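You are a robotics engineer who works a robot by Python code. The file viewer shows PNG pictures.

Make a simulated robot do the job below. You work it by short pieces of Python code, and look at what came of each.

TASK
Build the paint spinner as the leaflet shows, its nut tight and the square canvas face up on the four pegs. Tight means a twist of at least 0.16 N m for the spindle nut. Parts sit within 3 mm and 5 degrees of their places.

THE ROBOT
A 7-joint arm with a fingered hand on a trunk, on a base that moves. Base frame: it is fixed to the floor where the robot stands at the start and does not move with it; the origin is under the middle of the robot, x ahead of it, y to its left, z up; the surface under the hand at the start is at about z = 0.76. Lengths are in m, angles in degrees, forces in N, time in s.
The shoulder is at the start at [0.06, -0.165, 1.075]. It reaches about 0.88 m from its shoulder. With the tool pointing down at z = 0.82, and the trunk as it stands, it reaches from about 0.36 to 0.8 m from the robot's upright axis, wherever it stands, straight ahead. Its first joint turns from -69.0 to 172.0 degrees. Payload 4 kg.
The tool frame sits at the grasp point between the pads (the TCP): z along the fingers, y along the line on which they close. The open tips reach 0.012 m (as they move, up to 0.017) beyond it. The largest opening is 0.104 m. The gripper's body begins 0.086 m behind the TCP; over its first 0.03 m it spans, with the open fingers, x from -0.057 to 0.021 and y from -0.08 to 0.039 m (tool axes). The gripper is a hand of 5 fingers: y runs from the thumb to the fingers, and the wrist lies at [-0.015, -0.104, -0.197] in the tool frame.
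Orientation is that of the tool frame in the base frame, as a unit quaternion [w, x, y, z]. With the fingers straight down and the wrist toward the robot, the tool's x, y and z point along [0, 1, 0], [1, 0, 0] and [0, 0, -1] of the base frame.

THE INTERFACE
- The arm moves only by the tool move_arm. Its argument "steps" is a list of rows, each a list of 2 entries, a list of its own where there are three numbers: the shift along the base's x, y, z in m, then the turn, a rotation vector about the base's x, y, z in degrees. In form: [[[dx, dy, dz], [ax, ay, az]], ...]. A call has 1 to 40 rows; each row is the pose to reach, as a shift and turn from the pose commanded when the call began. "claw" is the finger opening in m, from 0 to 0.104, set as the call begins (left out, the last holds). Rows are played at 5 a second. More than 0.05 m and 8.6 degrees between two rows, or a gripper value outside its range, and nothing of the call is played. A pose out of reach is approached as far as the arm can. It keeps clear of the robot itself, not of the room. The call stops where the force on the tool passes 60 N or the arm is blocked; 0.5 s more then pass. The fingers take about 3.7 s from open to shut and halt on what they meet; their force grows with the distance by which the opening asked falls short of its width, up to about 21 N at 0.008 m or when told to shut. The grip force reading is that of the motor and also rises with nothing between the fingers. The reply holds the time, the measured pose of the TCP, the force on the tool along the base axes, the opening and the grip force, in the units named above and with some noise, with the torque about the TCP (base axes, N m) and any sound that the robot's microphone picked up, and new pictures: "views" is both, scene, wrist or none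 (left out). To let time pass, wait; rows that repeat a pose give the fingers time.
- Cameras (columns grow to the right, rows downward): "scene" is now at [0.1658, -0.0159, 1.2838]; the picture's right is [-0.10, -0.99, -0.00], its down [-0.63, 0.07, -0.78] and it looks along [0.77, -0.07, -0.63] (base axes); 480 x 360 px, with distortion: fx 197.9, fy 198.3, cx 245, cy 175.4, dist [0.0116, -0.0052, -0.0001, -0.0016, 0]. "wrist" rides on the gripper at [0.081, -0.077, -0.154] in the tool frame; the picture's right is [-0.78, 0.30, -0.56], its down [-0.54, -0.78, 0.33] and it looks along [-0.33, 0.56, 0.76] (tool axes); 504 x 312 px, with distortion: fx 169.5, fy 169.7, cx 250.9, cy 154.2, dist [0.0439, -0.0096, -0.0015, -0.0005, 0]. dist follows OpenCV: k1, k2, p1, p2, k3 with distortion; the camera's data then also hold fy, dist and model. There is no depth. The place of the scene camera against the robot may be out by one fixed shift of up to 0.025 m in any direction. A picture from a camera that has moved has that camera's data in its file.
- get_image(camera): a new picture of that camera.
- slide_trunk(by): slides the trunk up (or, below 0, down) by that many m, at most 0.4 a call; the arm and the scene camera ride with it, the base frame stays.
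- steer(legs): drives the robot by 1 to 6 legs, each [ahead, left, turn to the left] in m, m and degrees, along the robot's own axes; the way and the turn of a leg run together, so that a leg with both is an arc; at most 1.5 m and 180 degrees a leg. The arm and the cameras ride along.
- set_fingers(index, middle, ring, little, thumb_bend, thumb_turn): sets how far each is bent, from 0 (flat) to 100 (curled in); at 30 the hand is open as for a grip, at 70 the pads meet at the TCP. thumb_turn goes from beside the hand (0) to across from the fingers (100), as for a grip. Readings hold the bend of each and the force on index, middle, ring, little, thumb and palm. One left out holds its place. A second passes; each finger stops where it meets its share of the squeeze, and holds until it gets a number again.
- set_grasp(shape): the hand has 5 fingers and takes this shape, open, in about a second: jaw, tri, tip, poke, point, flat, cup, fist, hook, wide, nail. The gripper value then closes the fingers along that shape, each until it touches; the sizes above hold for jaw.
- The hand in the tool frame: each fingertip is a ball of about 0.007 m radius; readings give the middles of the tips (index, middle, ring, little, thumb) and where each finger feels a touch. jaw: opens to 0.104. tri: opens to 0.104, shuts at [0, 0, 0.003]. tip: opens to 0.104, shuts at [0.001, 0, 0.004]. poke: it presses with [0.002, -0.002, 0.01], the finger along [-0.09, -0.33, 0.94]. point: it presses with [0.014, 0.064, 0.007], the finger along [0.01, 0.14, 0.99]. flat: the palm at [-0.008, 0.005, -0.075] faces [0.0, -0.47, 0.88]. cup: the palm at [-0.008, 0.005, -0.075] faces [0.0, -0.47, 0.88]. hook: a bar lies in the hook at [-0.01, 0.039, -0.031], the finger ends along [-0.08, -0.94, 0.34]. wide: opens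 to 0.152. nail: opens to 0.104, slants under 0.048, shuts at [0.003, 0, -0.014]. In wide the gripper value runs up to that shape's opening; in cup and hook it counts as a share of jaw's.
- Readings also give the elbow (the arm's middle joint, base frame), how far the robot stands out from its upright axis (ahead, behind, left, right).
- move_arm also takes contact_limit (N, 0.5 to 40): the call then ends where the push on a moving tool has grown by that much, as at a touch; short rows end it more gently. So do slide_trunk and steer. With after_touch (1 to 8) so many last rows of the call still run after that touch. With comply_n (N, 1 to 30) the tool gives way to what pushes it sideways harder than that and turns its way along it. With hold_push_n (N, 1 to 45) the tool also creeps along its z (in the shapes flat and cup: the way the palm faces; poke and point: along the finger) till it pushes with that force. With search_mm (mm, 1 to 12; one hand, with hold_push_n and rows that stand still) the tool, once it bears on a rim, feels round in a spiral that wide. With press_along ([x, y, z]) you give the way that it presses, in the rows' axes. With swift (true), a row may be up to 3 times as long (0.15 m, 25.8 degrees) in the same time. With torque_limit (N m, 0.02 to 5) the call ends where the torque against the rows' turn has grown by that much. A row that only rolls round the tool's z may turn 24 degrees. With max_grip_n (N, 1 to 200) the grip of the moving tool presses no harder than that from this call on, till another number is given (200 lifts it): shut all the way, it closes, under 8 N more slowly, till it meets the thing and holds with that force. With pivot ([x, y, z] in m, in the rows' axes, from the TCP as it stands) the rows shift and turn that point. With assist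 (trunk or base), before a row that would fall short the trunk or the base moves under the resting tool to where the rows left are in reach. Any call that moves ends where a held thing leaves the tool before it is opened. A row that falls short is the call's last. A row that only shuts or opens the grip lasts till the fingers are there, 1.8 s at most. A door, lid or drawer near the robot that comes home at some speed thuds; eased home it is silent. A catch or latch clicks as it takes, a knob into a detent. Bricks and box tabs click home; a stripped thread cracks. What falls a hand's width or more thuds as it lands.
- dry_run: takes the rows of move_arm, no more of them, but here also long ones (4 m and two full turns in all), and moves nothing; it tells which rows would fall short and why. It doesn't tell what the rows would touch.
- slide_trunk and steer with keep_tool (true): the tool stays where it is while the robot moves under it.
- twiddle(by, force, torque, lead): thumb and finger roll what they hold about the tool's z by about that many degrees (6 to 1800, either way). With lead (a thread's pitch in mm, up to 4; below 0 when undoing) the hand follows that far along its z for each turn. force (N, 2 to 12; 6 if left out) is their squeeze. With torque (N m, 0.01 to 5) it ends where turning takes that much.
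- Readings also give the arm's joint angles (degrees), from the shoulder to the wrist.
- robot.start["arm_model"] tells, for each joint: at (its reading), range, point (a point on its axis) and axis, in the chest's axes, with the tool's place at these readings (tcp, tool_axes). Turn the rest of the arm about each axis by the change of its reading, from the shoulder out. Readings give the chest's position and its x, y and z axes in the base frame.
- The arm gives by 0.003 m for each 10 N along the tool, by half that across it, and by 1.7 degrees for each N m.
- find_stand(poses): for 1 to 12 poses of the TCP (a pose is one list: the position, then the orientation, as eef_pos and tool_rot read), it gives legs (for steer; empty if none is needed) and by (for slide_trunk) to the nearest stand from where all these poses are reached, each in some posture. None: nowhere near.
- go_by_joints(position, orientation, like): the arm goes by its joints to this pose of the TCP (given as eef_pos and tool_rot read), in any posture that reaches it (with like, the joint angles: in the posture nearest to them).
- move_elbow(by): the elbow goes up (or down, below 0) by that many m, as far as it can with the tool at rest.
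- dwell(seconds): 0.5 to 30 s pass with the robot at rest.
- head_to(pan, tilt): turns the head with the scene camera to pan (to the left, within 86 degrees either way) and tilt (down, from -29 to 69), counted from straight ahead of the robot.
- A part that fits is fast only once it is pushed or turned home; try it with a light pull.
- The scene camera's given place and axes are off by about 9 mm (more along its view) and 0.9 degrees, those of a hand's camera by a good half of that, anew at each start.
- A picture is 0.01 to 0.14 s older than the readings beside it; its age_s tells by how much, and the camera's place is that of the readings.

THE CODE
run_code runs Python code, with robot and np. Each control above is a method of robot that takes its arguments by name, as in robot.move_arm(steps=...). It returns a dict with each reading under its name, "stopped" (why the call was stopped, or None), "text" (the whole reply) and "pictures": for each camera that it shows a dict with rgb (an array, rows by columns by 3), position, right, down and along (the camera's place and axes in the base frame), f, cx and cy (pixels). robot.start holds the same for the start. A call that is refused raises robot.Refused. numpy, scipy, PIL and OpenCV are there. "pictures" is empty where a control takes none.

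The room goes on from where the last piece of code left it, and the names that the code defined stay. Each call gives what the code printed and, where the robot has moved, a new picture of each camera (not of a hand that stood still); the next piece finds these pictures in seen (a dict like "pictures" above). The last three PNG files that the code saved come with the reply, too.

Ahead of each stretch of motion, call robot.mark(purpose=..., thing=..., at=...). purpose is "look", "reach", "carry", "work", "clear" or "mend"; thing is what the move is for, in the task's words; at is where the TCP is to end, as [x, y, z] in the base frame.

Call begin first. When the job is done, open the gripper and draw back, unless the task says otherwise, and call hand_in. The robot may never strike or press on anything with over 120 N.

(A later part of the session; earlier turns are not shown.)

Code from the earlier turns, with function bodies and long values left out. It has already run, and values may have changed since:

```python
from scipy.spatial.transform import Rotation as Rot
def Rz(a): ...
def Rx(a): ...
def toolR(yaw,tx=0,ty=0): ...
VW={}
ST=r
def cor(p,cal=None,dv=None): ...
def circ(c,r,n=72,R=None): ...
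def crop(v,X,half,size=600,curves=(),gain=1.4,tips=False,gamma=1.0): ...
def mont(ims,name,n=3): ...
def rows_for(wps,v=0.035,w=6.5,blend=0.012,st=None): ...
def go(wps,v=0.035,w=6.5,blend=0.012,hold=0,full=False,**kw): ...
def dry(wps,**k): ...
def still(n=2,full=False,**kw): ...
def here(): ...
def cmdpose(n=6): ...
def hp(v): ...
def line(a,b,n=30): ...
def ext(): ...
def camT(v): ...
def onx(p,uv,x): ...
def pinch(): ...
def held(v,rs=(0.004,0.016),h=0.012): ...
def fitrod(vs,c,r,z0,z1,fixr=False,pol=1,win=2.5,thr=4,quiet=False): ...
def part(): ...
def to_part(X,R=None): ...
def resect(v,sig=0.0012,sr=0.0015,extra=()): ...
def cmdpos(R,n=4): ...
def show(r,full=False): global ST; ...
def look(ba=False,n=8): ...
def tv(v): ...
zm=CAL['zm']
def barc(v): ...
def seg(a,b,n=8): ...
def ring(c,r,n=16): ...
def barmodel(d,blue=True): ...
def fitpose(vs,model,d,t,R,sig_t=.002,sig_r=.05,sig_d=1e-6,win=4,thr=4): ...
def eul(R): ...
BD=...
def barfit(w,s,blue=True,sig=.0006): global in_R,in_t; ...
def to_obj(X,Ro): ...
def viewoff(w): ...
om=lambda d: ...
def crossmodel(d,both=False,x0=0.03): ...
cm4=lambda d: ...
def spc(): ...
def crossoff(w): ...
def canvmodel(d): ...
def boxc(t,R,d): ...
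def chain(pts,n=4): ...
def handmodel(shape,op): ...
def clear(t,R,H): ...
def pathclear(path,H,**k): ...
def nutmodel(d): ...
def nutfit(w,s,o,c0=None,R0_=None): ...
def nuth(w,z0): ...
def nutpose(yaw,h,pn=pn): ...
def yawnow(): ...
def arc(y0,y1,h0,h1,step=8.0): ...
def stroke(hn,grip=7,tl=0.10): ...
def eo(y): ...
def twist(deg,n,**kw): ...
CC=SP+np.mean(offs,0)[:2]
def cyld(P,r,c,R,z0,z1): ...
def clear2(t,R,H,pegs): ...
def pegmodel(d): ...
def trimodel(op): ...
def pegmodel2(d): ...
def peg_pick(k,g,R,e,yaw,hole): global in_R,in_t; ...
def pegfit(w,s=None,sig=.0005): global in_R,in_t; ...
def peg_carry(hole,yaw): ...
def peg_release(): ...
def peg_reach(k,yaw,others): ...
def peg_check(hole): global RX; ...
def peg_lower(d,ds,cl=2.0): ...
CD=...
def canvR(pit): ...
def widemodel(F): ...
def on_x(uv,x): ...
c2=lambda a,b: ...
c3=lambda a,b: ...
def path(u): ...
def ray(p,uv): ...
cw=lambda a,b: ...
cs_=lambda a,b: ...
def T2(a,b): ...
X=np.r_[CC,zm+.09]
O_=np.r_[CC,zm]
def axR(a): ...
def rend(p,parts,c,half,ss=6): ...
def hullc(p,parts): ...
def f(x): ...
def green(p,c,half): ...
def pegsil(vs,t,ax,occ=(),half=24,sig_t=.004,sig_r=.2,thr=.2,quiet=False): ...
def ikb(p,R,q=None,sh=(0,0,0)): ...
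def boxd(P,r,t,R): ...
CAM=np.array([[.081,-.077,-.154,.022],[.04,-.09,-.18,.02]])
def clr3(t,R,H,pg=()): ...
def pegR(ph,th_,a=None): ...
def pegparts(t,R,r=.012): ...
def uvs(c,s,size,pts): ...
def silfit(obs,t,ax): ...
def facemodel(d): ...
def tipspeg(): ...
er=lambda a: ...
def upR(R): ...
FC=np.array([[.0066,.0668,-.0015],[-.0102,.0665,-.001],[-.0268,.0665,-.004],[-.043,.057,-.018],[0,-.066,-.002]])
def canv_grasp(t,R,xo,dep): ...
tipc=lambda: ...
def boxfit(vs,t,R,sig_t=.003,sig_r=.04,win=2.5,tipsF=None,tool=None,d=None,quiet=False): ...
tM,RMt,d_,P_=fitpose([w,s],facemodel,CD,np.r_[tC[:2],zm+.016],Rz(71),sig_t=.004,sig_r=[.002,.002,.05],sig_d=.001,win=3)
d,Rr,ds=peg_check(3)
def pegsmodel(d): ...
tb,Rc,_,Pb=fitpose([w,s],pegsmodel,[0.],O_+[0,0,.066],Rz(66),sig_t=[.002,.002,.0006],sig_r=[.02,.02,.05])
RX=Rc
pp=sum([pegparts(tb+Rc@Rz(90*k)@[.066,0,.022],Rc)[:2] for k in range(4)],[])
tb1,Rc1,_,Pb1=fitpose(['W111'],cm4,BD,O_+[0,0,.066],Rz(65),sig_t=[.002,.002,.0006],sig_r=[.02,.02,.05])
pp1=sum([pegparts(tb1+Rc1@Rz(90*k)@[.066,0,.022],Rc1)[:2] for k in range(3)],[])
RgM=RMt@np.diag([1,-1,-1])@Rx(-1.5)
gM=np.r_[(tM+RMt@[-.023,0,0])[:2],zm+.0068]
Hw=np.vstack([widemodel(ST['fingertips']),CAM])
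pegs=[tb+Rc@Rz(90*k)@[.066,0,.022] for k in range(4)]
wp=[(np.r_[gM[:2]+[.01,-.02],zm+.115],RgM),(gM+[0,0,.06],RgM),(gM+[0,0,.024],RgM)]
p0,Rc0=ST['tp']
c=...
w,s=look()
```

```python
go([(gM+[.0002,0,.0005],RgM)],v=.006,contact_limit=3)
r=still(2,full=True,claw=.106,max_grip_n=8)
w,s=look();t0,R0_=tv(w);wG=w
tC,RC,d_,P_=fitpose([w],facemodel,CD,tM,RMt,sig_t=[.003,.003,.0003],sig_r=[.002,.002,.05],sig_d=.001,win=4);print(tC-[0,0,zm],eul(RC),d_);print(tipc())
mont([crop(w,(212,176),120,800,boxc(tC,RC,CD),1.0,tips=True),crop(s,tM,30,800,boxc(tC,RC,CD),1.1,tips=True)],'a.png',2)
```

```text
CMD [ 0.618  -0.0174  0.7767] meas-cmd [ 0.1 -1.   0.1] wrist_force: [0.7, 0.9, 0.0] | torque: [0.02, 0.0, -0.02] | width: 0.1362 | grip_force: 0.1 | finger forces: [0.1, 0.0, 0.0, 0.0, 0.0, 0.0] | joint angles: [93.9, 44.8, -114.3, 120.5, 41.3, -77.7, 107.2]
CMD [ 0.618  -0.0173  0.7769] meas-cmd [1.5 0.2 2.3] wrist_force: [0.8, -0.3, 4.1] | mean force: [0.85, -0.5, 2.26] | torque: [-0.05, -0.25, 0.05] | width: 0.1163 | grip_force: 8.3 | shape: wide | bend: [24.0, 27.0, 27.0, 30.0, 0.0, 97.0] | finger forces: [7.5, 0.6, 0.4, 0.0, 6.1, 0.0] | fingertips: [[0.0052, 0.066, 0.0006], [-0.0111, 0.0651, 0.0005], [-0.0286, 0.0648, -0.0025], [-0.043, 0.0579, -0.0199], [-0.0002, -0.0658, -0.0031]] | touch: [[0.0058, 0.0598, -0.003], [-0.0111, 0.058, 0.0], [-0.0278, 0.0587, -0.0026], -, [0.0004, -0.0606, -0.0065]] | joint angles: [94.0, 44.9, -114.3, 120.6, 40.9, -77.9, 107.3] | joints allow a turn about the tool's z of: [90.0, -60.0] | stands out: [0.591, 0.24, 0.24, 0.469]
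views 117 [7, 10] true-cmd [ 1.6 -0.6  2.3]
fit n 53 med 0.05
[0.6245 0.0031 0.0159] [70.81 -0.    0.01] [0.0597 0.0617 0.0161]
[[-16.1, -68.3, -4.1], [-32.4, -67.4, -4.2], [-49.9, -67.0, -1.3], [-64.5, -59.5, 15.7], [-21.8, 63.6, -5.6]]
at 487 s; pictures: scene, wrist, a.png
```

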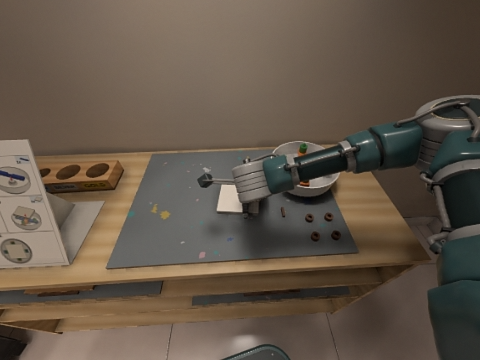

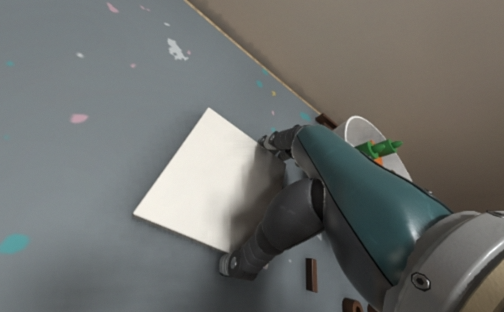

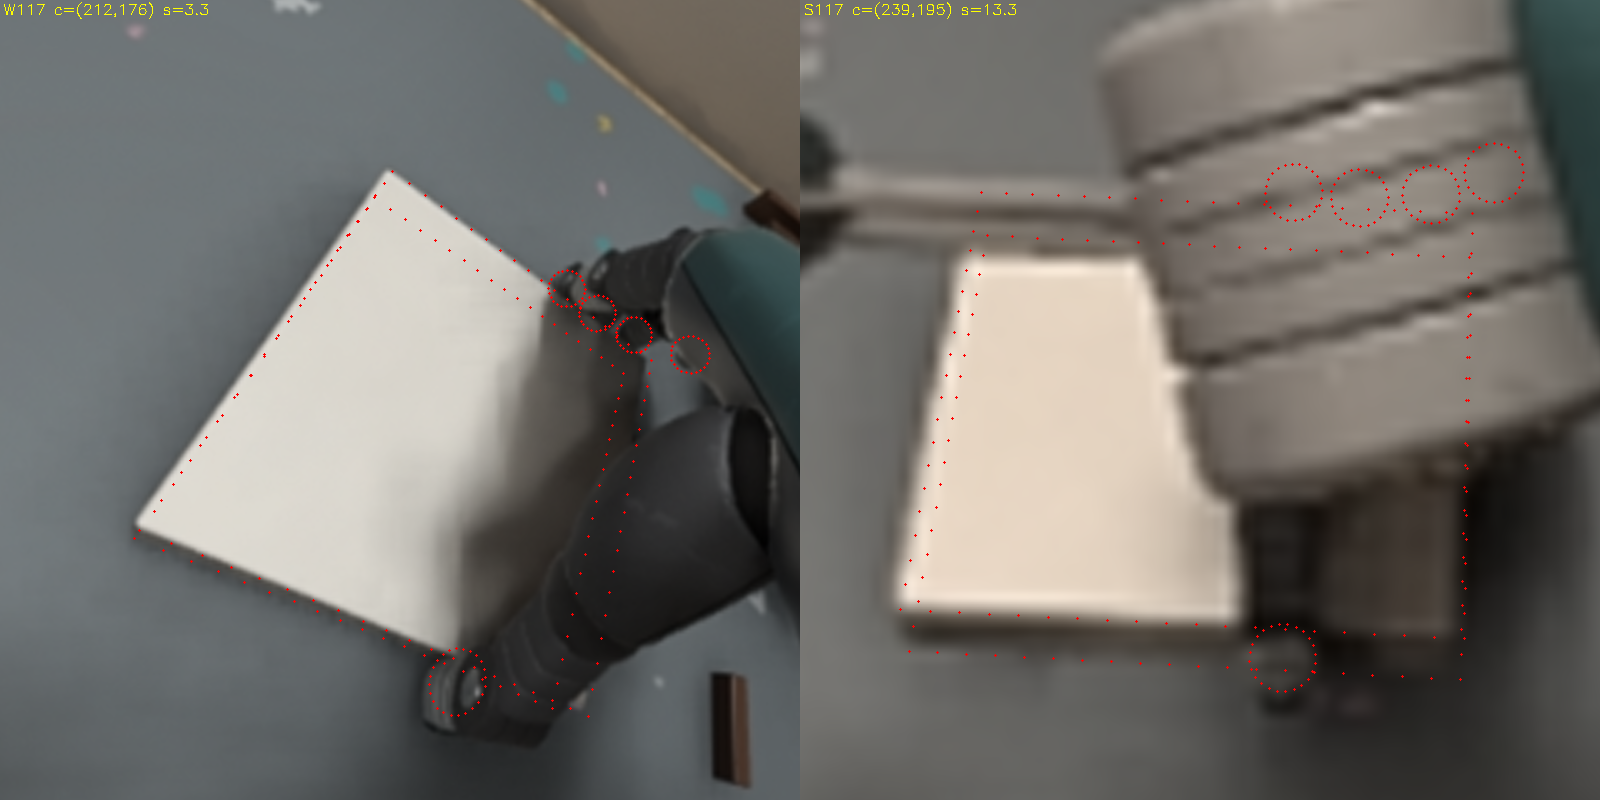

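```python
show(robot.move_arm(steps=[[[0,0,0],[0,0,0]],[[0,0,-.0015],[0,0,0]],[[0,0,-.003],[0,0,0]],[[0,0,-.003],[0,0,0]],[[0,0,-.003],[0,0,0]]],max_grip_n=2),True)
w,s=look();t0,R0_=tv(w);tC,RC=tM.copy(),RMt.copy();print(tipc())
```

```text
CMD [ 0.6184 -0.0173  0.7736] meas-cmd [ 1.6 -0.1  3.9] wrist_force: [2.8, -0.8, 6.1] | mean force: [1.86, -0.94, 6.11] | torque: [-0.06, -0.26, -0.01] | width: 0.1192 | grip_force: 1.7 | shape: wide | bend: [24.0, 27.0, 26.0, 30.0, 0.0, 100.0] | finger forces: [5.8, 0.0, 0.1, 0.1, 0.7, 0.1] | fingertips: [[0.0054, 0.0673, -0.001], [-0.0112, 0.066, -0.0005], [-0.0286, 0.0648, -0.0025], [-0.043, 0.0579, -0.0199], [-0.0001, -0.0701, -0.0047]] | touch: [[0.006, 0.0595, -0.0045], -, -, -, [-0.0007, -0.0607, -0.0101]] | joint angles: [93.7, 44.7, -114.3, 120.6, 40.5, -78.0, 107.7] | joints allow a turn about the tool's z of: [90.0, -60.0] | stands out: [0.592, 0.24, 0.24, 0.468]
views 118 [6, 11] true-cmd [ 1.2 -0.2  4. ]
[[-17.2, -68.9, -3.7], [-33.8, -67.6, -4.5], [-51.2, -66.2, -2.7], [-65.7, -58.5, 14.3], [-22.0, 68.5, -5.8]]
at 488 s; pictures: scene, wrist
```

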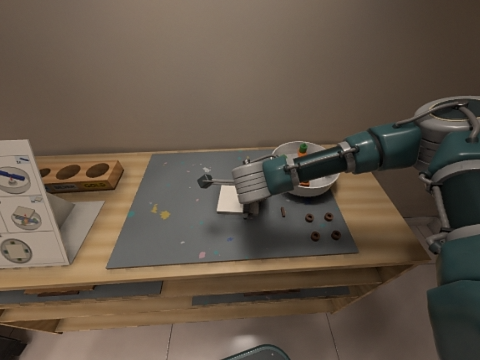

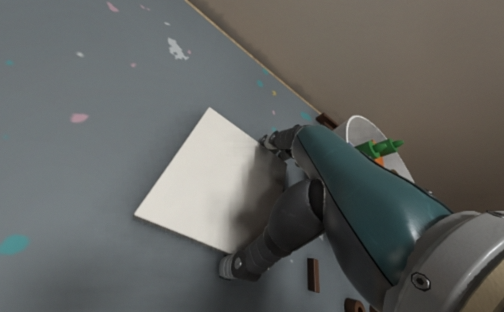

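```python
still(2,full=True,claw=.127,max_grip_n=8)
t0,R0_=ST['meas'],ST['tp'][1];print(tipc())
r=still(2,full=True,claw=.106,max_grip_n=8)
w,s=look();t0,R0_=tv(w);print(tipc())
mont([crop(w,(212,176),120,800,boxc(tC,RC,CD),1.0,tips=True),crop(s,tM,30,800,boxc(tC,RC,CD),1.1,tips=True)],'a.png',2)
```

```text
CMD [ 0.6185 -0.0175  0.7733] meas-cmd [1.  0.  5.2] wrist_force: [-0.1, 1.1, 0.6] | mean force: [-0.03, -0.1, 0.2] | torque: [-0.02, -0.02, -0.02] | width: 0.1266 | grip_force: 0.0 | shape: wide | bend: [24.0, 24.0, 22.0, 17.0, 0.0, 100.0] | finger forces: [0.0, 0.1, 0.0, 0.0, 0.4, 0.1] | fingertips: [[0.006, 0.0708, -0.0038], [-0.0112, 0.0698, -0.0033], [-0.028, 0.0719, -0.0065], [-0.0429, 0.067, -0.0263], [0.0001, -0.0718, -0.0053]] | touch: [-, -, -, -, [0.0001, -0.0624, -0.0083]] | joint angles: [93.7, 44.8, -114.1, 120.7, 40.3, -78.2, 107.8] | joints allow a turn about the tool's z of: [90.0, -60.0] | stands out: [0.595, 0.24, 0.24, 0.468]
[[-16.8, -72.2, 0.4], [-33.9, -71.1, -0.4], [-50.8, -72.9, 2.7], [-65.9, -67.0, 22.0], [-21.7, 70.4, -4.7]]
CMD [ 0.6185 -0.0177  0.7733] meas-cmd [1.6 1.5 7.3] wrist_force: [-0.4, 0.0, 3.0] | mean force: [0.23, -0.41, 2.07] | torque: [0.04, -0.07, 0.02] | width: 0.1137 | grip_force: 8.3 | shape: wide | bend: [26.0, 28.0, 28.0, 33.0, 6.0, 97.0] | finger forces: [9.9, 1.3, 1.8, 0.1, 13.8, 0.1] | fingertips: [[0.006, 0.064, 0.0007], [-0.0116, 0.0641, 0.0007], [-0.0278, 0.0627, -0.0025], [-0.0432, 0.0543, -0.0179], [0.0004, -0.0681, -0.003]] | touch: [[0.0061, 0.0583, -0.002], [-0.0111, 0.0579, 0.001], [-0.0282, 0.0576, -0.0018], -, [0.0008, -0.0616, -0.007]] | joint angles: [93.8, 44.9, -114.0, 120.8, 40.5, -78.1, 107.6] | joints allow a turn about the tool's z of: [90.0, -60.0] | stands out: [0.59, 0.24, 0.24, 0.469]
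views 119 [8, 12] true-cmd [1.2 0.4 7. ]
[[-16.2, -65.8, -2.7], [-33.8, -65.8, -2.9], [-50.1, -64.2, 0.0], [-65.7, -55.0, 14.8], [-21.3, 66.4, -5.1]]
at 492 s; pictures: scene, wrist, a.png
```

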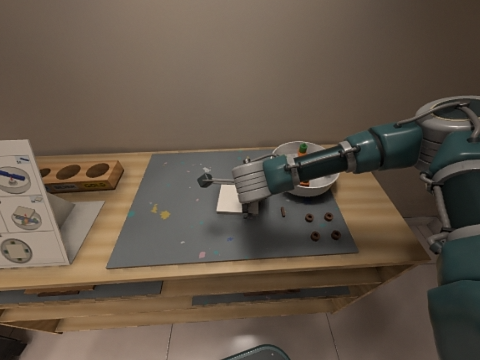

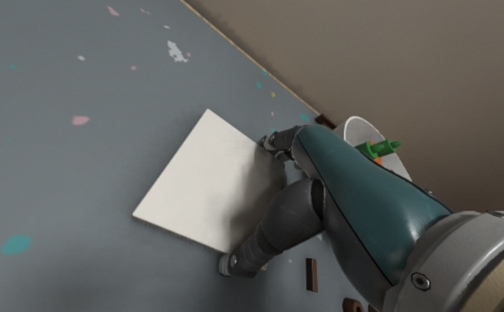

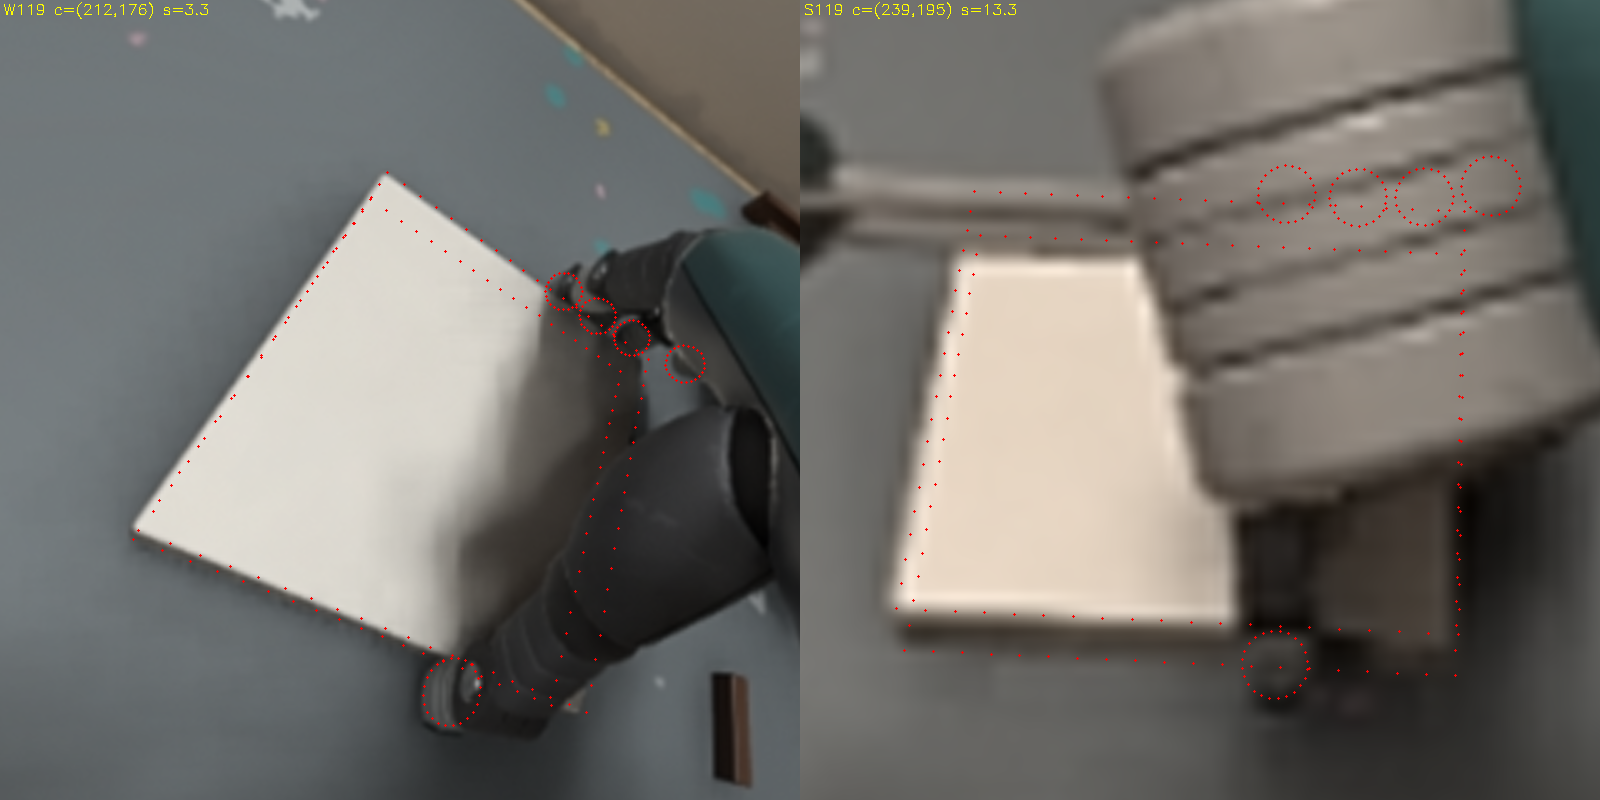

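```python
show(robot.move_arm(steps=[[[0,0,0],[0,0,0]],[[0,0,-.001],[0,0,0]],[[0,0,-.002],[0,0,0]],[[0,0,-.003],[0,0,0]]],claw=.134),True)
w,s=look();t0,R0_=tv(w);print(tipc(),'tcp above mat',t0[2]-zm,eul(R0_@RgM.T))
```

```text
CMD [ 0.618  -0.0181  0.7709] meas-cmd [-0.1  1.2  1.1] wrist_force: [-0.2, 0.2, 0.0] | torque: [-0.03, 0.05, 0.01] | width: 0.134 | grip_force: 0.1 | shape: wide | bend: [22.0, 22.0, 20.0, 14.0, 0.0, 100.0] | finger forces: [0.0, 0.0, 0.1, 0.0, 0.3, 0.0] | fingertips: [[0.0062, 0.0734, -0.0073], [-0.011, 0.0742, -0.0061], [-0.0274, 0.0745, -0.0095], [-0.0424, 0.0678, -0.0275], [0.0, -0.0743, -0.0074]] | touch: [-, -, -, -, [0.0001, -0.0733, -0.0001]] | joint angles: [92.9, 44.7, -114.2, 120.1, 40.7, -77.6, 106.9] | joints allow a turn about the tool's z of: [90.0, -60.0] | stands out: [0.597, 0.24, 0.24, 0.468]
views 120 [6, 11] true-cmd [-0.3  0.8  0.4]
[[-16.4, -73.0, -4.8], [-33.6, -73.9, -6.0], [-50.0, -74.1, -2.6], [-65.0, -67.0, 15.2], [-22.8, 74.6, -8.6]] tcp above mat 0.0018516370970803608 [ 0.1  -0.05  0.13]
at 495 s; pictures: scene, wrist
```

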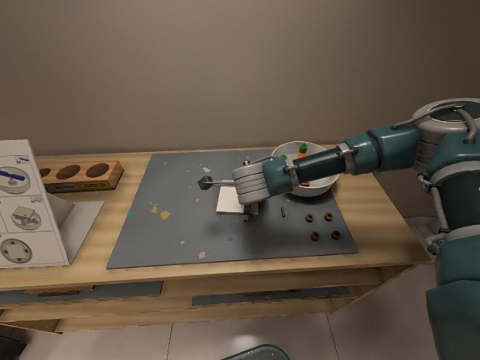

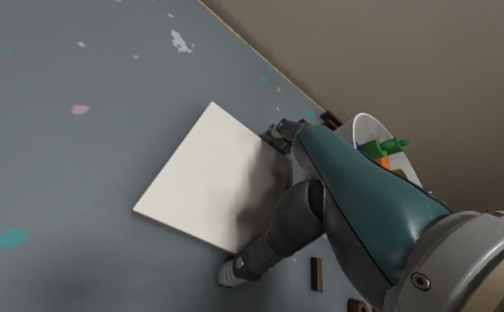

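```python
rv=(R0_[:,0]*0.9).tolist();print((Rot.from_rotvec(rv,degrees=True).as_matrix()@R0_@FC.T)[2])
show(robot.move_arm(steps=[[[0,0,.0015],rv],[[0,0,.0022],rv],[[0,0,.0022],rv]],claw=.106,max_grip_n=8),True)
w,s=look();t0,R0_=tv(w);print(tipc(),'tcp above mat',t0[2]-zm,eul(R0_@RgM.T))
mont([crop(w,(212,176),120,800,boxc(tC,RC,CD),1.0,tips=True),crop(s,tM,30,800,boxc(tC,RC,CD),1.1,tips=True)],'a.png',2)
```

```text
[0.0022 0.0017 0.0046 0.0185 0.0013]
CMD [ 0.618  -0.0181  0.7733] meas-cmd [-1.2  0.7  0.5] wrist_force: [-1.5, 0.1, 2.4] | torque: [-0.01, -0.03, 0.0] | width: 0.1217 | grip_force: 7.7 | shape: wide | bend: [26.0, 26.0, 26.0, 28.0, 6.0, 98.0] | finger forces: [4.5, 1.4, 1.9, 0.1, 7.9, 0.1] | fingertips: [[0.0063, 0.0676, -0.0014], [-0.0105, 0.0657, -0.0015], [-0.0281, 0.0647, -0.0016], [-0.0432, 0.0597, -0.0203], [0.0009, -0.066, -0.0035]] | touch: [[0.0062, 0.0598, -0.0097], [-0.0099, 0.0694, 0.0063], [-0.028, 0.0602, -0.0067], -, [0.0002, -0.0607, -0.009]] | joint angles: [93.3, 45.1, -113.8, 120.0, 42.1, -77.2, 106.0] | joints allow a turn about the tool's z of: [90.0, -60.0] | stands out: [0.591, 0.24, 0.24, 0.469]
views 121 [6, 10] true-cmd [-1.2  0.3  0.3]
[[-16.9, -66.8, -9.4], [-33.7, -64.9, -9.4], [-51.3, -64.0, -9.4], [-66.5, -58.8, 9.2], [-22.8, 66.8, -8.9]] tcp above mat 0.004242914744110982 [0.21 0.72 0.49]
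at 496 s; pictures: scene, wrist, a.png
```

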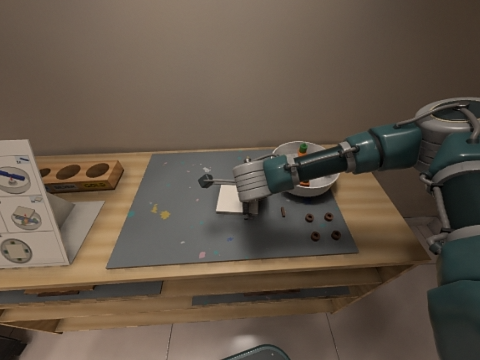

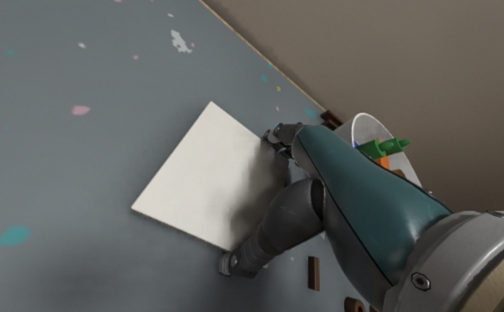

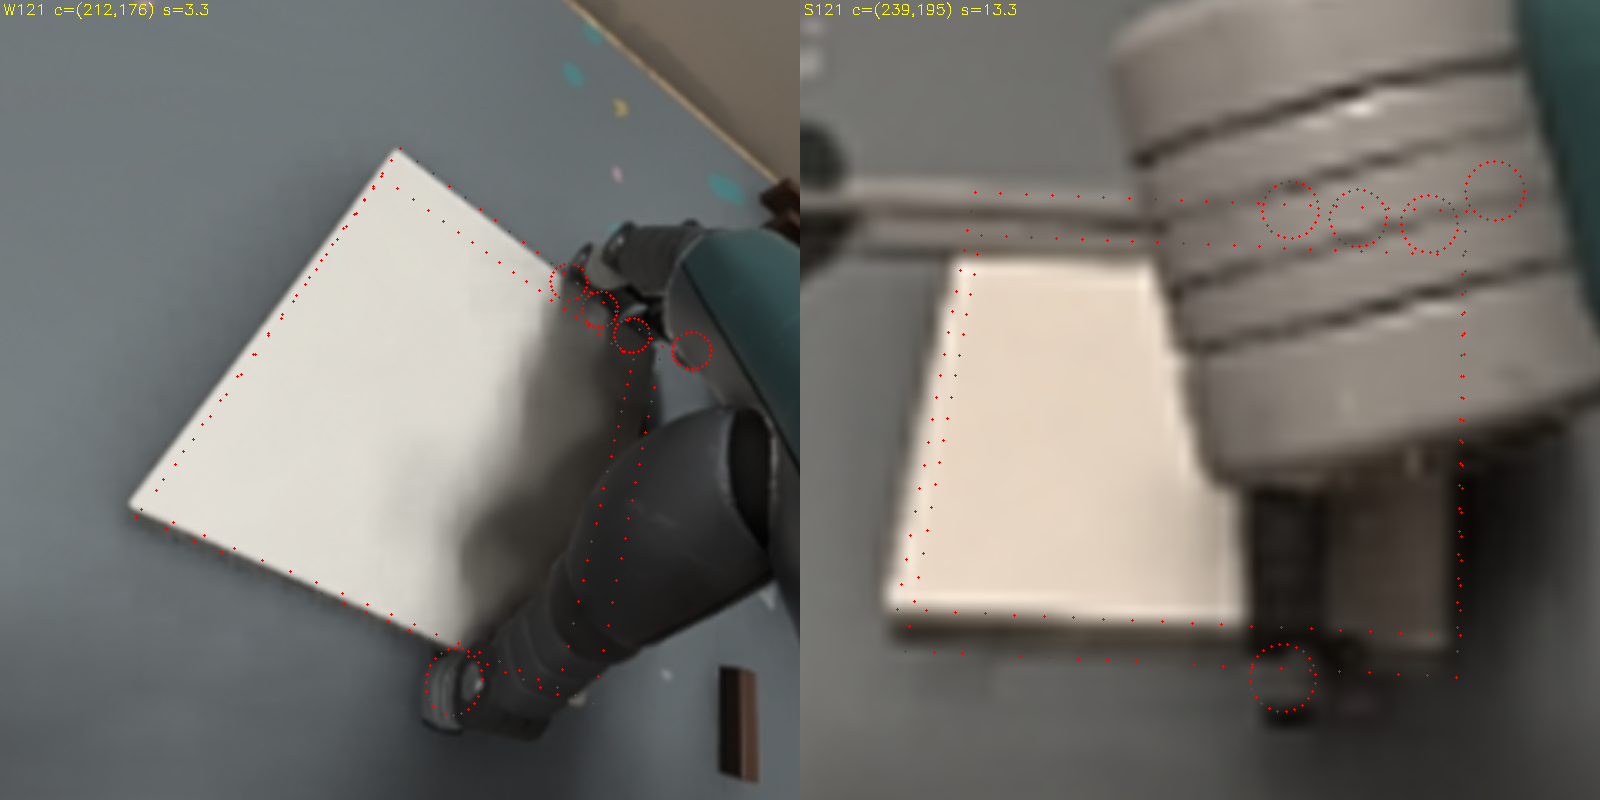

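```python
tC,RC,d_,P_=fitpose([w],facemodel,CD,tM+RMt@[.0025,0,0],RMt,sig_t=[.003,.003,.0003],sig_r=[.002,.002,.05],win=3);print(tC-[0,0,zm],eul(RC))
in_t=R0_.T@(tC-t0);in_R=R0_.T@RC
Rfin=Rz(eul(RX)[0]);robot.mark(purpose='carry',thing='square canvas',at=to_obj(O_+[0,0,.104],Rfin)[0].tolist())
p0,Rc0=ST['tp'];go([(p0+[0,0,.025],None)],v=.005,hold=2,full=True)
w,s=look();t0,R0_=tv(w)
tC,RC,d_,P_=fitpose([w],facemodel,CD,t0+R0_@in_t,R0_@in_R,sig_t=.002,sig_r=.03,win=3);print(tC-[0,0,zm],eul(RC));print(tipc())
mont([crop(w,(212,176),120,800,boxc(tC,RC,CD),1.0,tips=True),crop(s,tM,30,800,boxc(tC,RC,CD),1.1,tips=True)],'a.png',2)
```

```text
fit n 57 med 0.09
[0.6247 0.0063 0.0155] [70.49  0.02  0.08]
CMD [ 0.6178 -0.0178  0.7981] meas-cmd [-0.6  0.9  0.1] wrist_force: [0.8, 1.1, -0.1] | mean force: [0.07, 0.46, -0.52] | torque: [-0.05, 0.01, 0.01] | width: 0.1207 | grip_force: 8.3 | shape: wide | bend: [27.0, 26.0, 26.0, 28.0, 7.0, 97.0] | finger forces: [6.8, 1.1, 2.3, 0.0, 10.2, 0.0] | fingertips: [[0.0062, 0.0658, -0.0018], [-0.0115, 0.066, 0.0002], [-0.0284, 0.0651, -0.0028], [-0.0432, 0.0597, -0.0203], [0.0009, -0.066, -0.0035]] | touch: [[0.0073, 0.0605, -0.0093], [-0.0102, 0.06, -0.0004], [-0.0282, 0.0603, -0.0068], -, [-0.0006, -0.06, -0.0102]] | joint angles: [95.6, 45.8, -111.8, 121.3, 45.3, -78.9, 104.1] | joints allow a turn about the tool's z of: [90.0, -60.0] | stands out: [0.59, 0.24, 0.24, 0.472]
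views 122 [7, 10] true-cmd [-0.2  0.3  0.1]
fit n 59 med 0.05
[0.6261 0.0065 0.0379] [70.55  1.71 -0.13]
[[-18.2, -65.7, -7.1], [-35.8, -66.1, -9.7], [-52.8, -65.4, -7.3], [-68.3, -60.0, 9.6], [-25.2, 66.1, -7.1]]
at 498 s; pictures: scene, wrist, a.png
```

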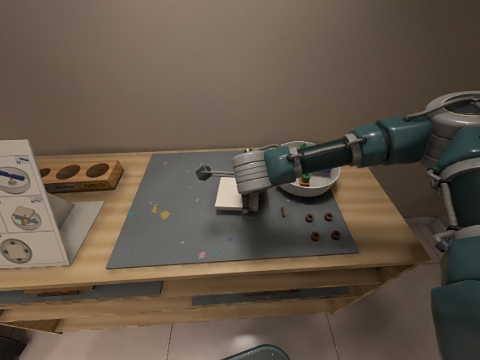

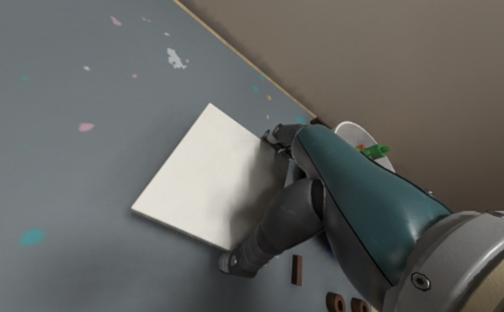

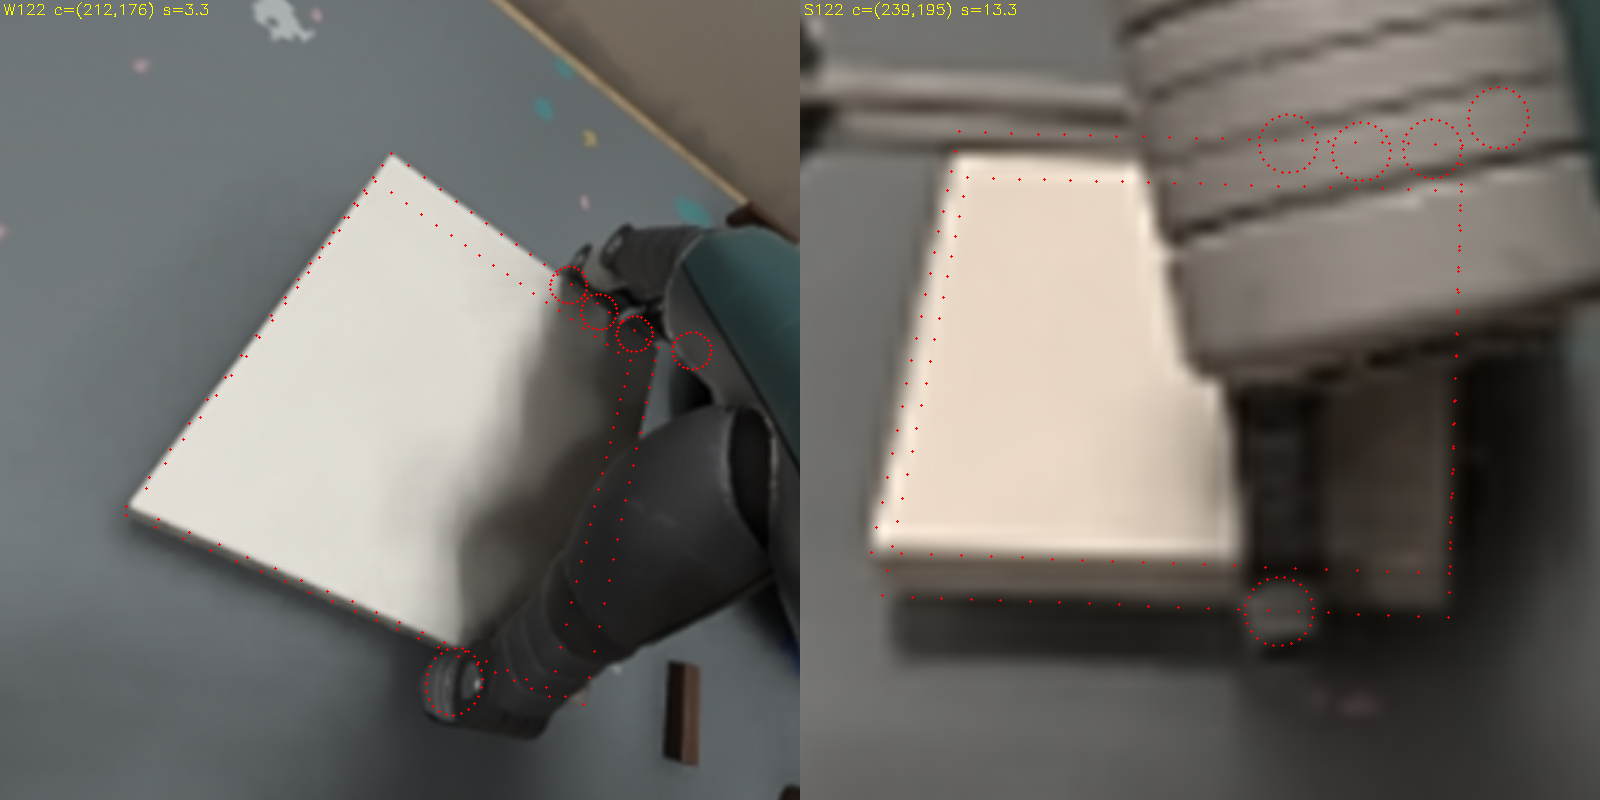

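```python
in_t=R0_.T@(tC-t0);in_R=R0_.T@RC
CT0=np.r_[CC+[-.0005,.001],zm]
wp=[to_obj(np.r_[tC[:2]+[0,-.01],zm+.10],Rz(69)),to_obj(np.r_[tC[:2]+[.005,-.05],zm+.131],Rfin),to_obj(CT0+[0,0,.127],Rfin)]
dry(wp+[to_obj(CT0+[0,0,.104],Rfin)])
go(wp,v=.015,w=2.5,blend=.008,full=True)
w,s=look();t0,R0_=tv(w)
tC,RC,d_,P_=fitpose([w],facemodel,CD,t0+R0_@in_t,R0_@in_R,sig_t=.001,sig_r=.02,win=2.5);print(tC-O_,eul(RC));print(tipc())
pp=sum([pegparts(tb+Rc@Rz(90*k)@[.066,0,.022],Rc)[:2] for k in range(4)],[]);Pb=cm4(BD)[0]@Rc.T+tb
mont([crop(w,(202,186),110,800,boxc(tC,RC,CD)+hullc(cor(w),pp)+[Pb],1.1),crop(s,X,36,800,boxc(tC,RC,CD)+hullc(cor(s),pp),1.1),crop(w,(202,186),110,800,[],1.1),crop(s,X,36,800,[],1.1)],'a.png',2)
```

```text
every row is in reach
fingertips at the last pose, as now bent (base frame): [[0.702, -0.255, 0.867], [0.696, -0.27, 0.864], [0.688, -0.285, 0.866], [0.676, -0.297, 0.883], [0.579, -0.208, 0.866]]
CMD [ 0.6392 -0.2338  0.8865] meas-cmd [ 0.1 -0.3  0.4] wrist_force: [1.1, -0.7, -1.3] | torque: [0.02, -0.01, 0.01] | width: 0.1191 | grip_force: 8.2 | shape: wide | bend: [27.0, 27.0, 27.0, 28.0, 9.0, 97.0] | finger forces: [6.3, 0.6, 1.7, 0.0, 8.6, 0.0] | fingertips: [[0.0048, 0.0657, -0.002], [-0.0113, 0.0655, -0.0014], [-0.0276, 0.0645, -0.0026], [-0.0432, 0.0597, -0.0203], [0.0, -0.0674, -0.0028]] | touch: [[0.0063, 0.0589, -0.0091], [-0.0109, 0.0594, -0.0011], [-0.0281, 0.0585, -0.0069], -, [0.0005, -0.0609, -0.0109]] | joint angles: [107.6, 76.1, -108.4, 113.0, 59.7, -68.1, 67.5] | joints allow a turn about the tool's z of: [130.0, -200.0] | stands out: [0.609, 0.24, 0.24, 0.565]
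views 123 [5, 20] true-cmd [ 0.6 -0.3 -0.1]
fit n 62 med 0.08
[-0.0007  0.001   0.1264] [65.87 -0.09 -0.14]
[[-19.2, -66.4, -6.8], [-35.2, -66.5, -7.9], [-51.6, -65.7, -7.3], [-67.8, -61.1, 9.9], [-26.1, 66.6, -7.1]]
at 503 s; pictures: scene, wrist, a.png
```

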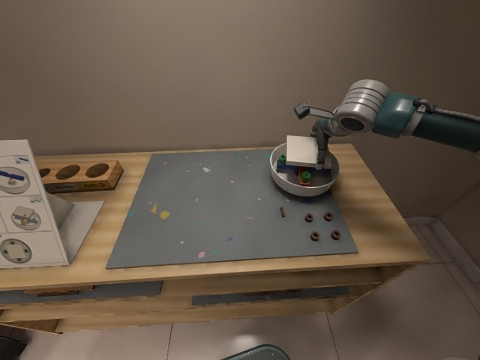

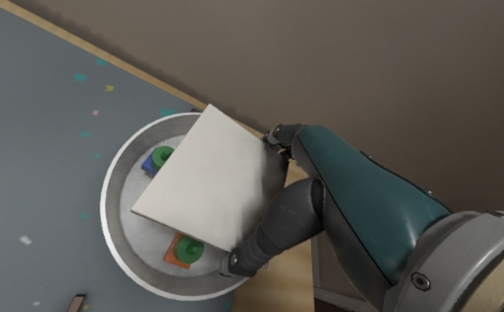

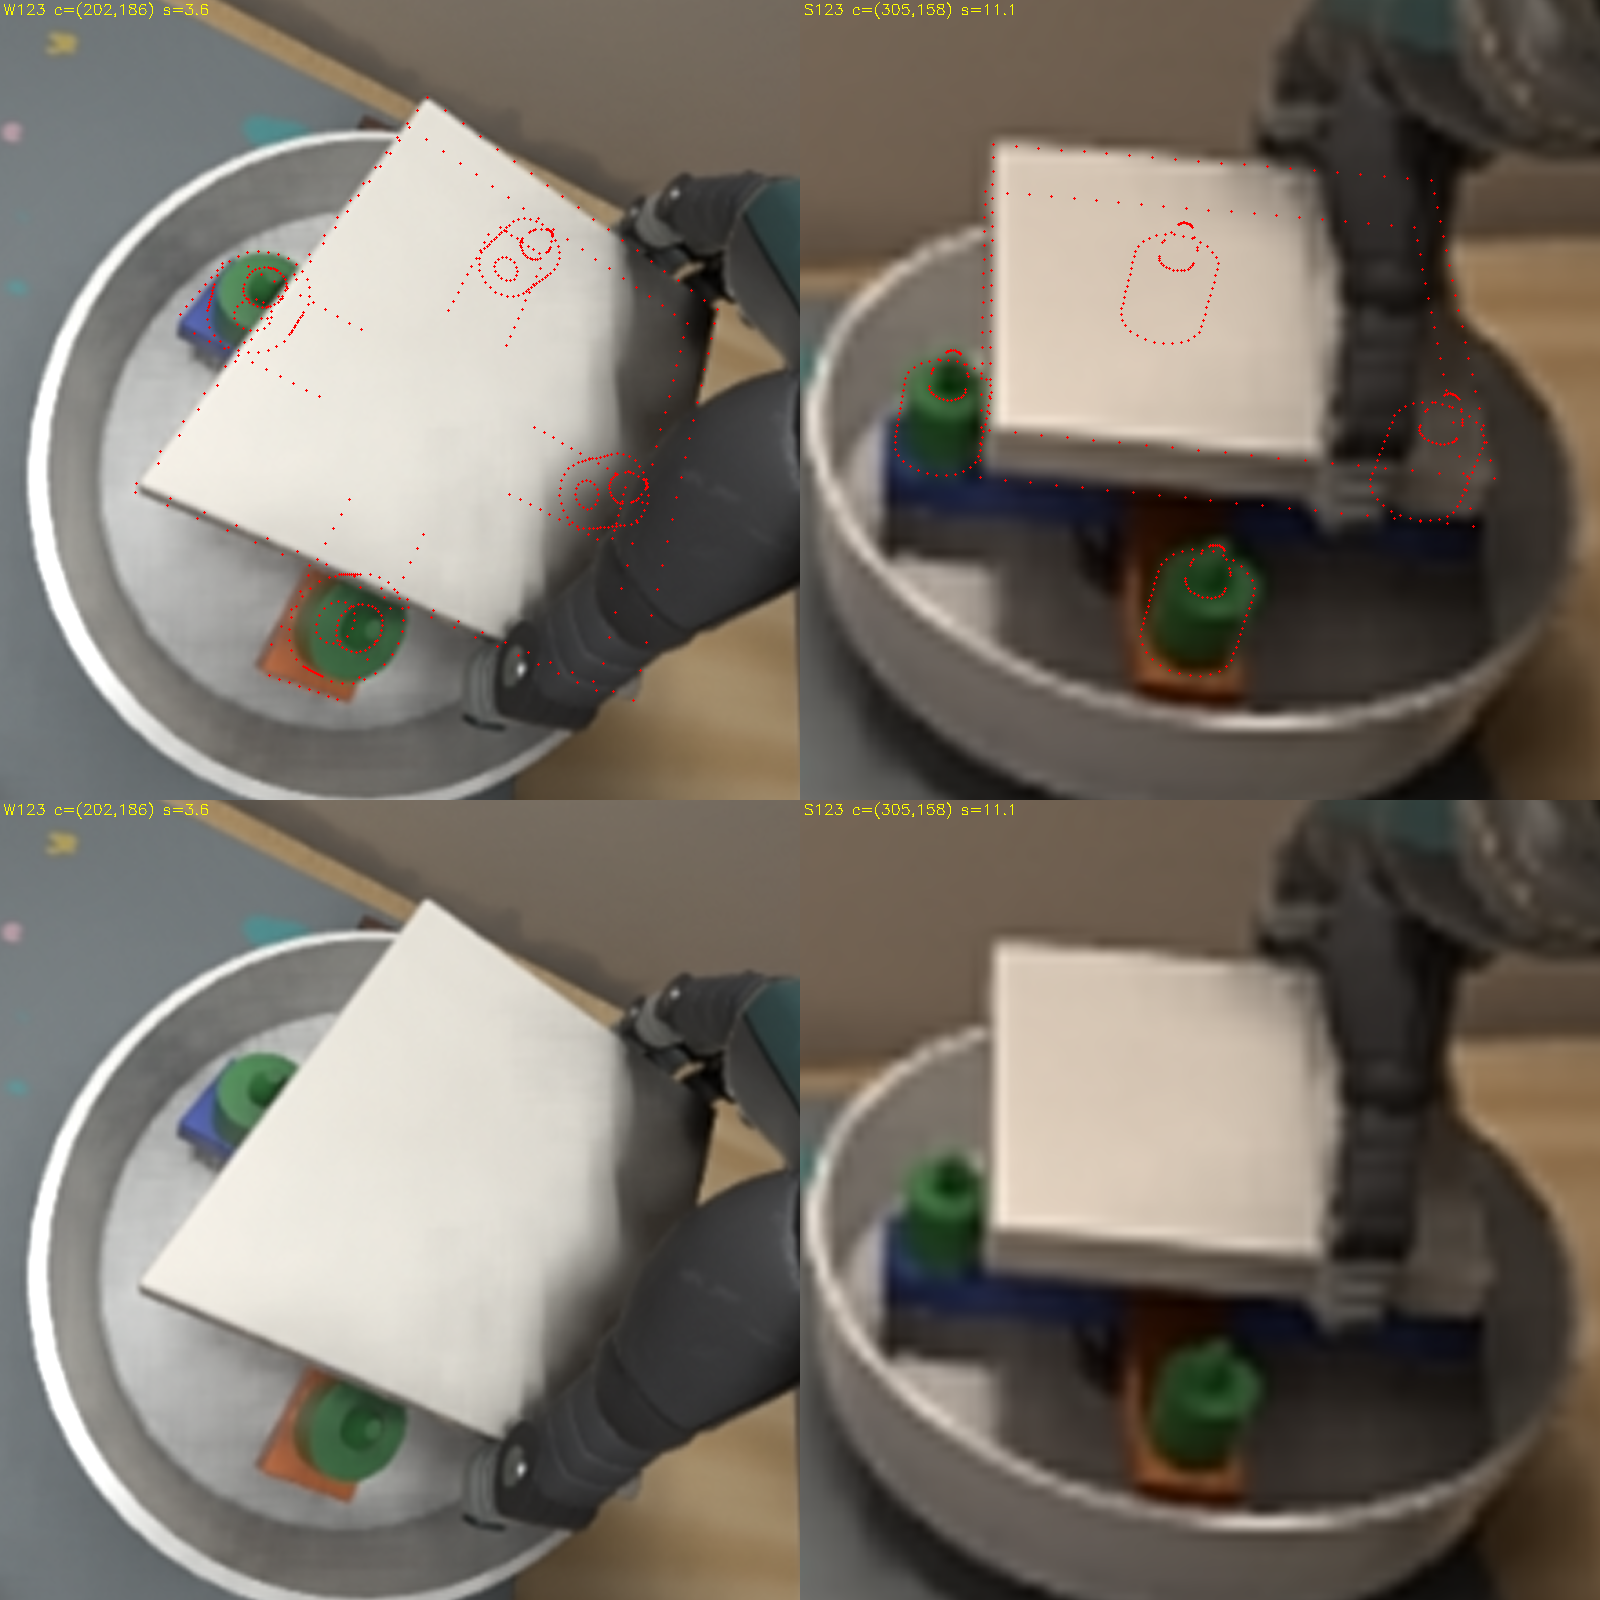

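```python
def two(d):
    P,T=pegsmodel(d);m=(P[:,0]>.061)|(P[:,1]>.056);return P[m],T[m]
def relcheck():
    global tC,RC,in_t,in_R,tb,Rc
    tC,RC,_,_=fitpose([w,s],facemodel,CD,t0+R0_@in_t,R0_@in_R,sig_t=.001,sig_r=.02,win=2.5);in_t=R0_.T@(tC-t0);in_R=R0_.T@RC
    tb,Rc,_,_=fitpose([w],two,[0.],tb,Rc,sig_t=[.002,.002,.0005],sig_r=[.005,.005,.02])
    print('canvas',np.round((tC-O_)*1e3,1),eul(RC),'rotor',np.round((tb-O_)*1e3,1),eul(Rc),'rel',np.round((tC-tb)@Rc*1e3,1),eul(Rc.T@RC))
    pp=sum([pegparts(tb+Rc@Rz(90*k)@[.066,0,.022],Rc)[:2] for k in range(4)],[]);Pb=two([0])[0]@Rc.T+tb
    mont([crop(w,(202,186),110,800,boxc(tC,RC,CD)+hullc(cor(w),pp)+[Pb],1.1),crop(s,X,36,800,boxc(tC,RC,CD)+hullc(cor(s),pp),1.1),crop(w,(202,186),110,800,[],1.1),crop(s,X,36,800,[],1.1)],'a.png',2)
relcheck()
dxy=(tb-tC)[:2];rv=Rot.from_matrix(Rz(eul(Rc)[0])@RC.T).as_rotvec(degrees=True)*.7;print(dxy,rv)
assert np.linalg.norm(dxy)<.003 and np.linalg.norm(rv)<2
dz=tC[2]-(zm+.1125)
show(robot.move_arm(steps=[[[dxy[0]*a,dxy[1]*a,-dz*b],(rv*a).tolist()] for a,b in((.4,.12),(.8,.32),(1,.55),(1,.75),(1,.9),(1,1))],pivot=(tC-t0).tolist(),contact_limit=2.5))
w,s=look();t0,R0_=tv(w);relcheck()
```

```text
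fit n 118 med 0.13
fit n 80 med 0.15
canvas [ -0.8   1.  127.1] [65.96 -0.47  0.36] rotor [-0.8  0.8 65.2] [66.31  0.02 -0.11] rel [ 0.1 -0.  61.9] [-0.35 -0.49  0.48]
[ 0.     -0.0002] [-0.4065 -0.0978  0.2416]
CMD [ 0.6395 -0.2343  0.8723] meas-cmd [ 0.3 -0.6  0. ] wrist_force: [-0.1, 0.0, -1.5] | torque: [-0.01, -0.01, 0.02] | width: 0.12 | grip_force: 8.1 | finger forces: [6.4, 0.3, 2.7, 0.0, 9.8, 0.0] | touch: [[0.006, 0.0601, -0.0089], [-0.0112, 0.0595, -0.0008], [-0.0278, 0.0592, -0.0056], -, [0.0009, -0.0603, -0.0099]] | joint angles: [105.9, 76.0, -109.0, 112.9, 57.9, -66.5, 68.0]
views 124 [4, 21] true-cmd [ 0.4 -1.1 -0.9]
fit n 114 med 0.13
fit n 78 med 0.14
canvas [  0.    0.  111.9] [65.95  1.22  0.84] rotor [-0.9  0.7 65. ] [66.31  0.04  0.07] rel [-0.3 -1.1 46.9] [-0.36  1.19  0.77]
at 504 s; pictures: scene, wrist, a.png
```

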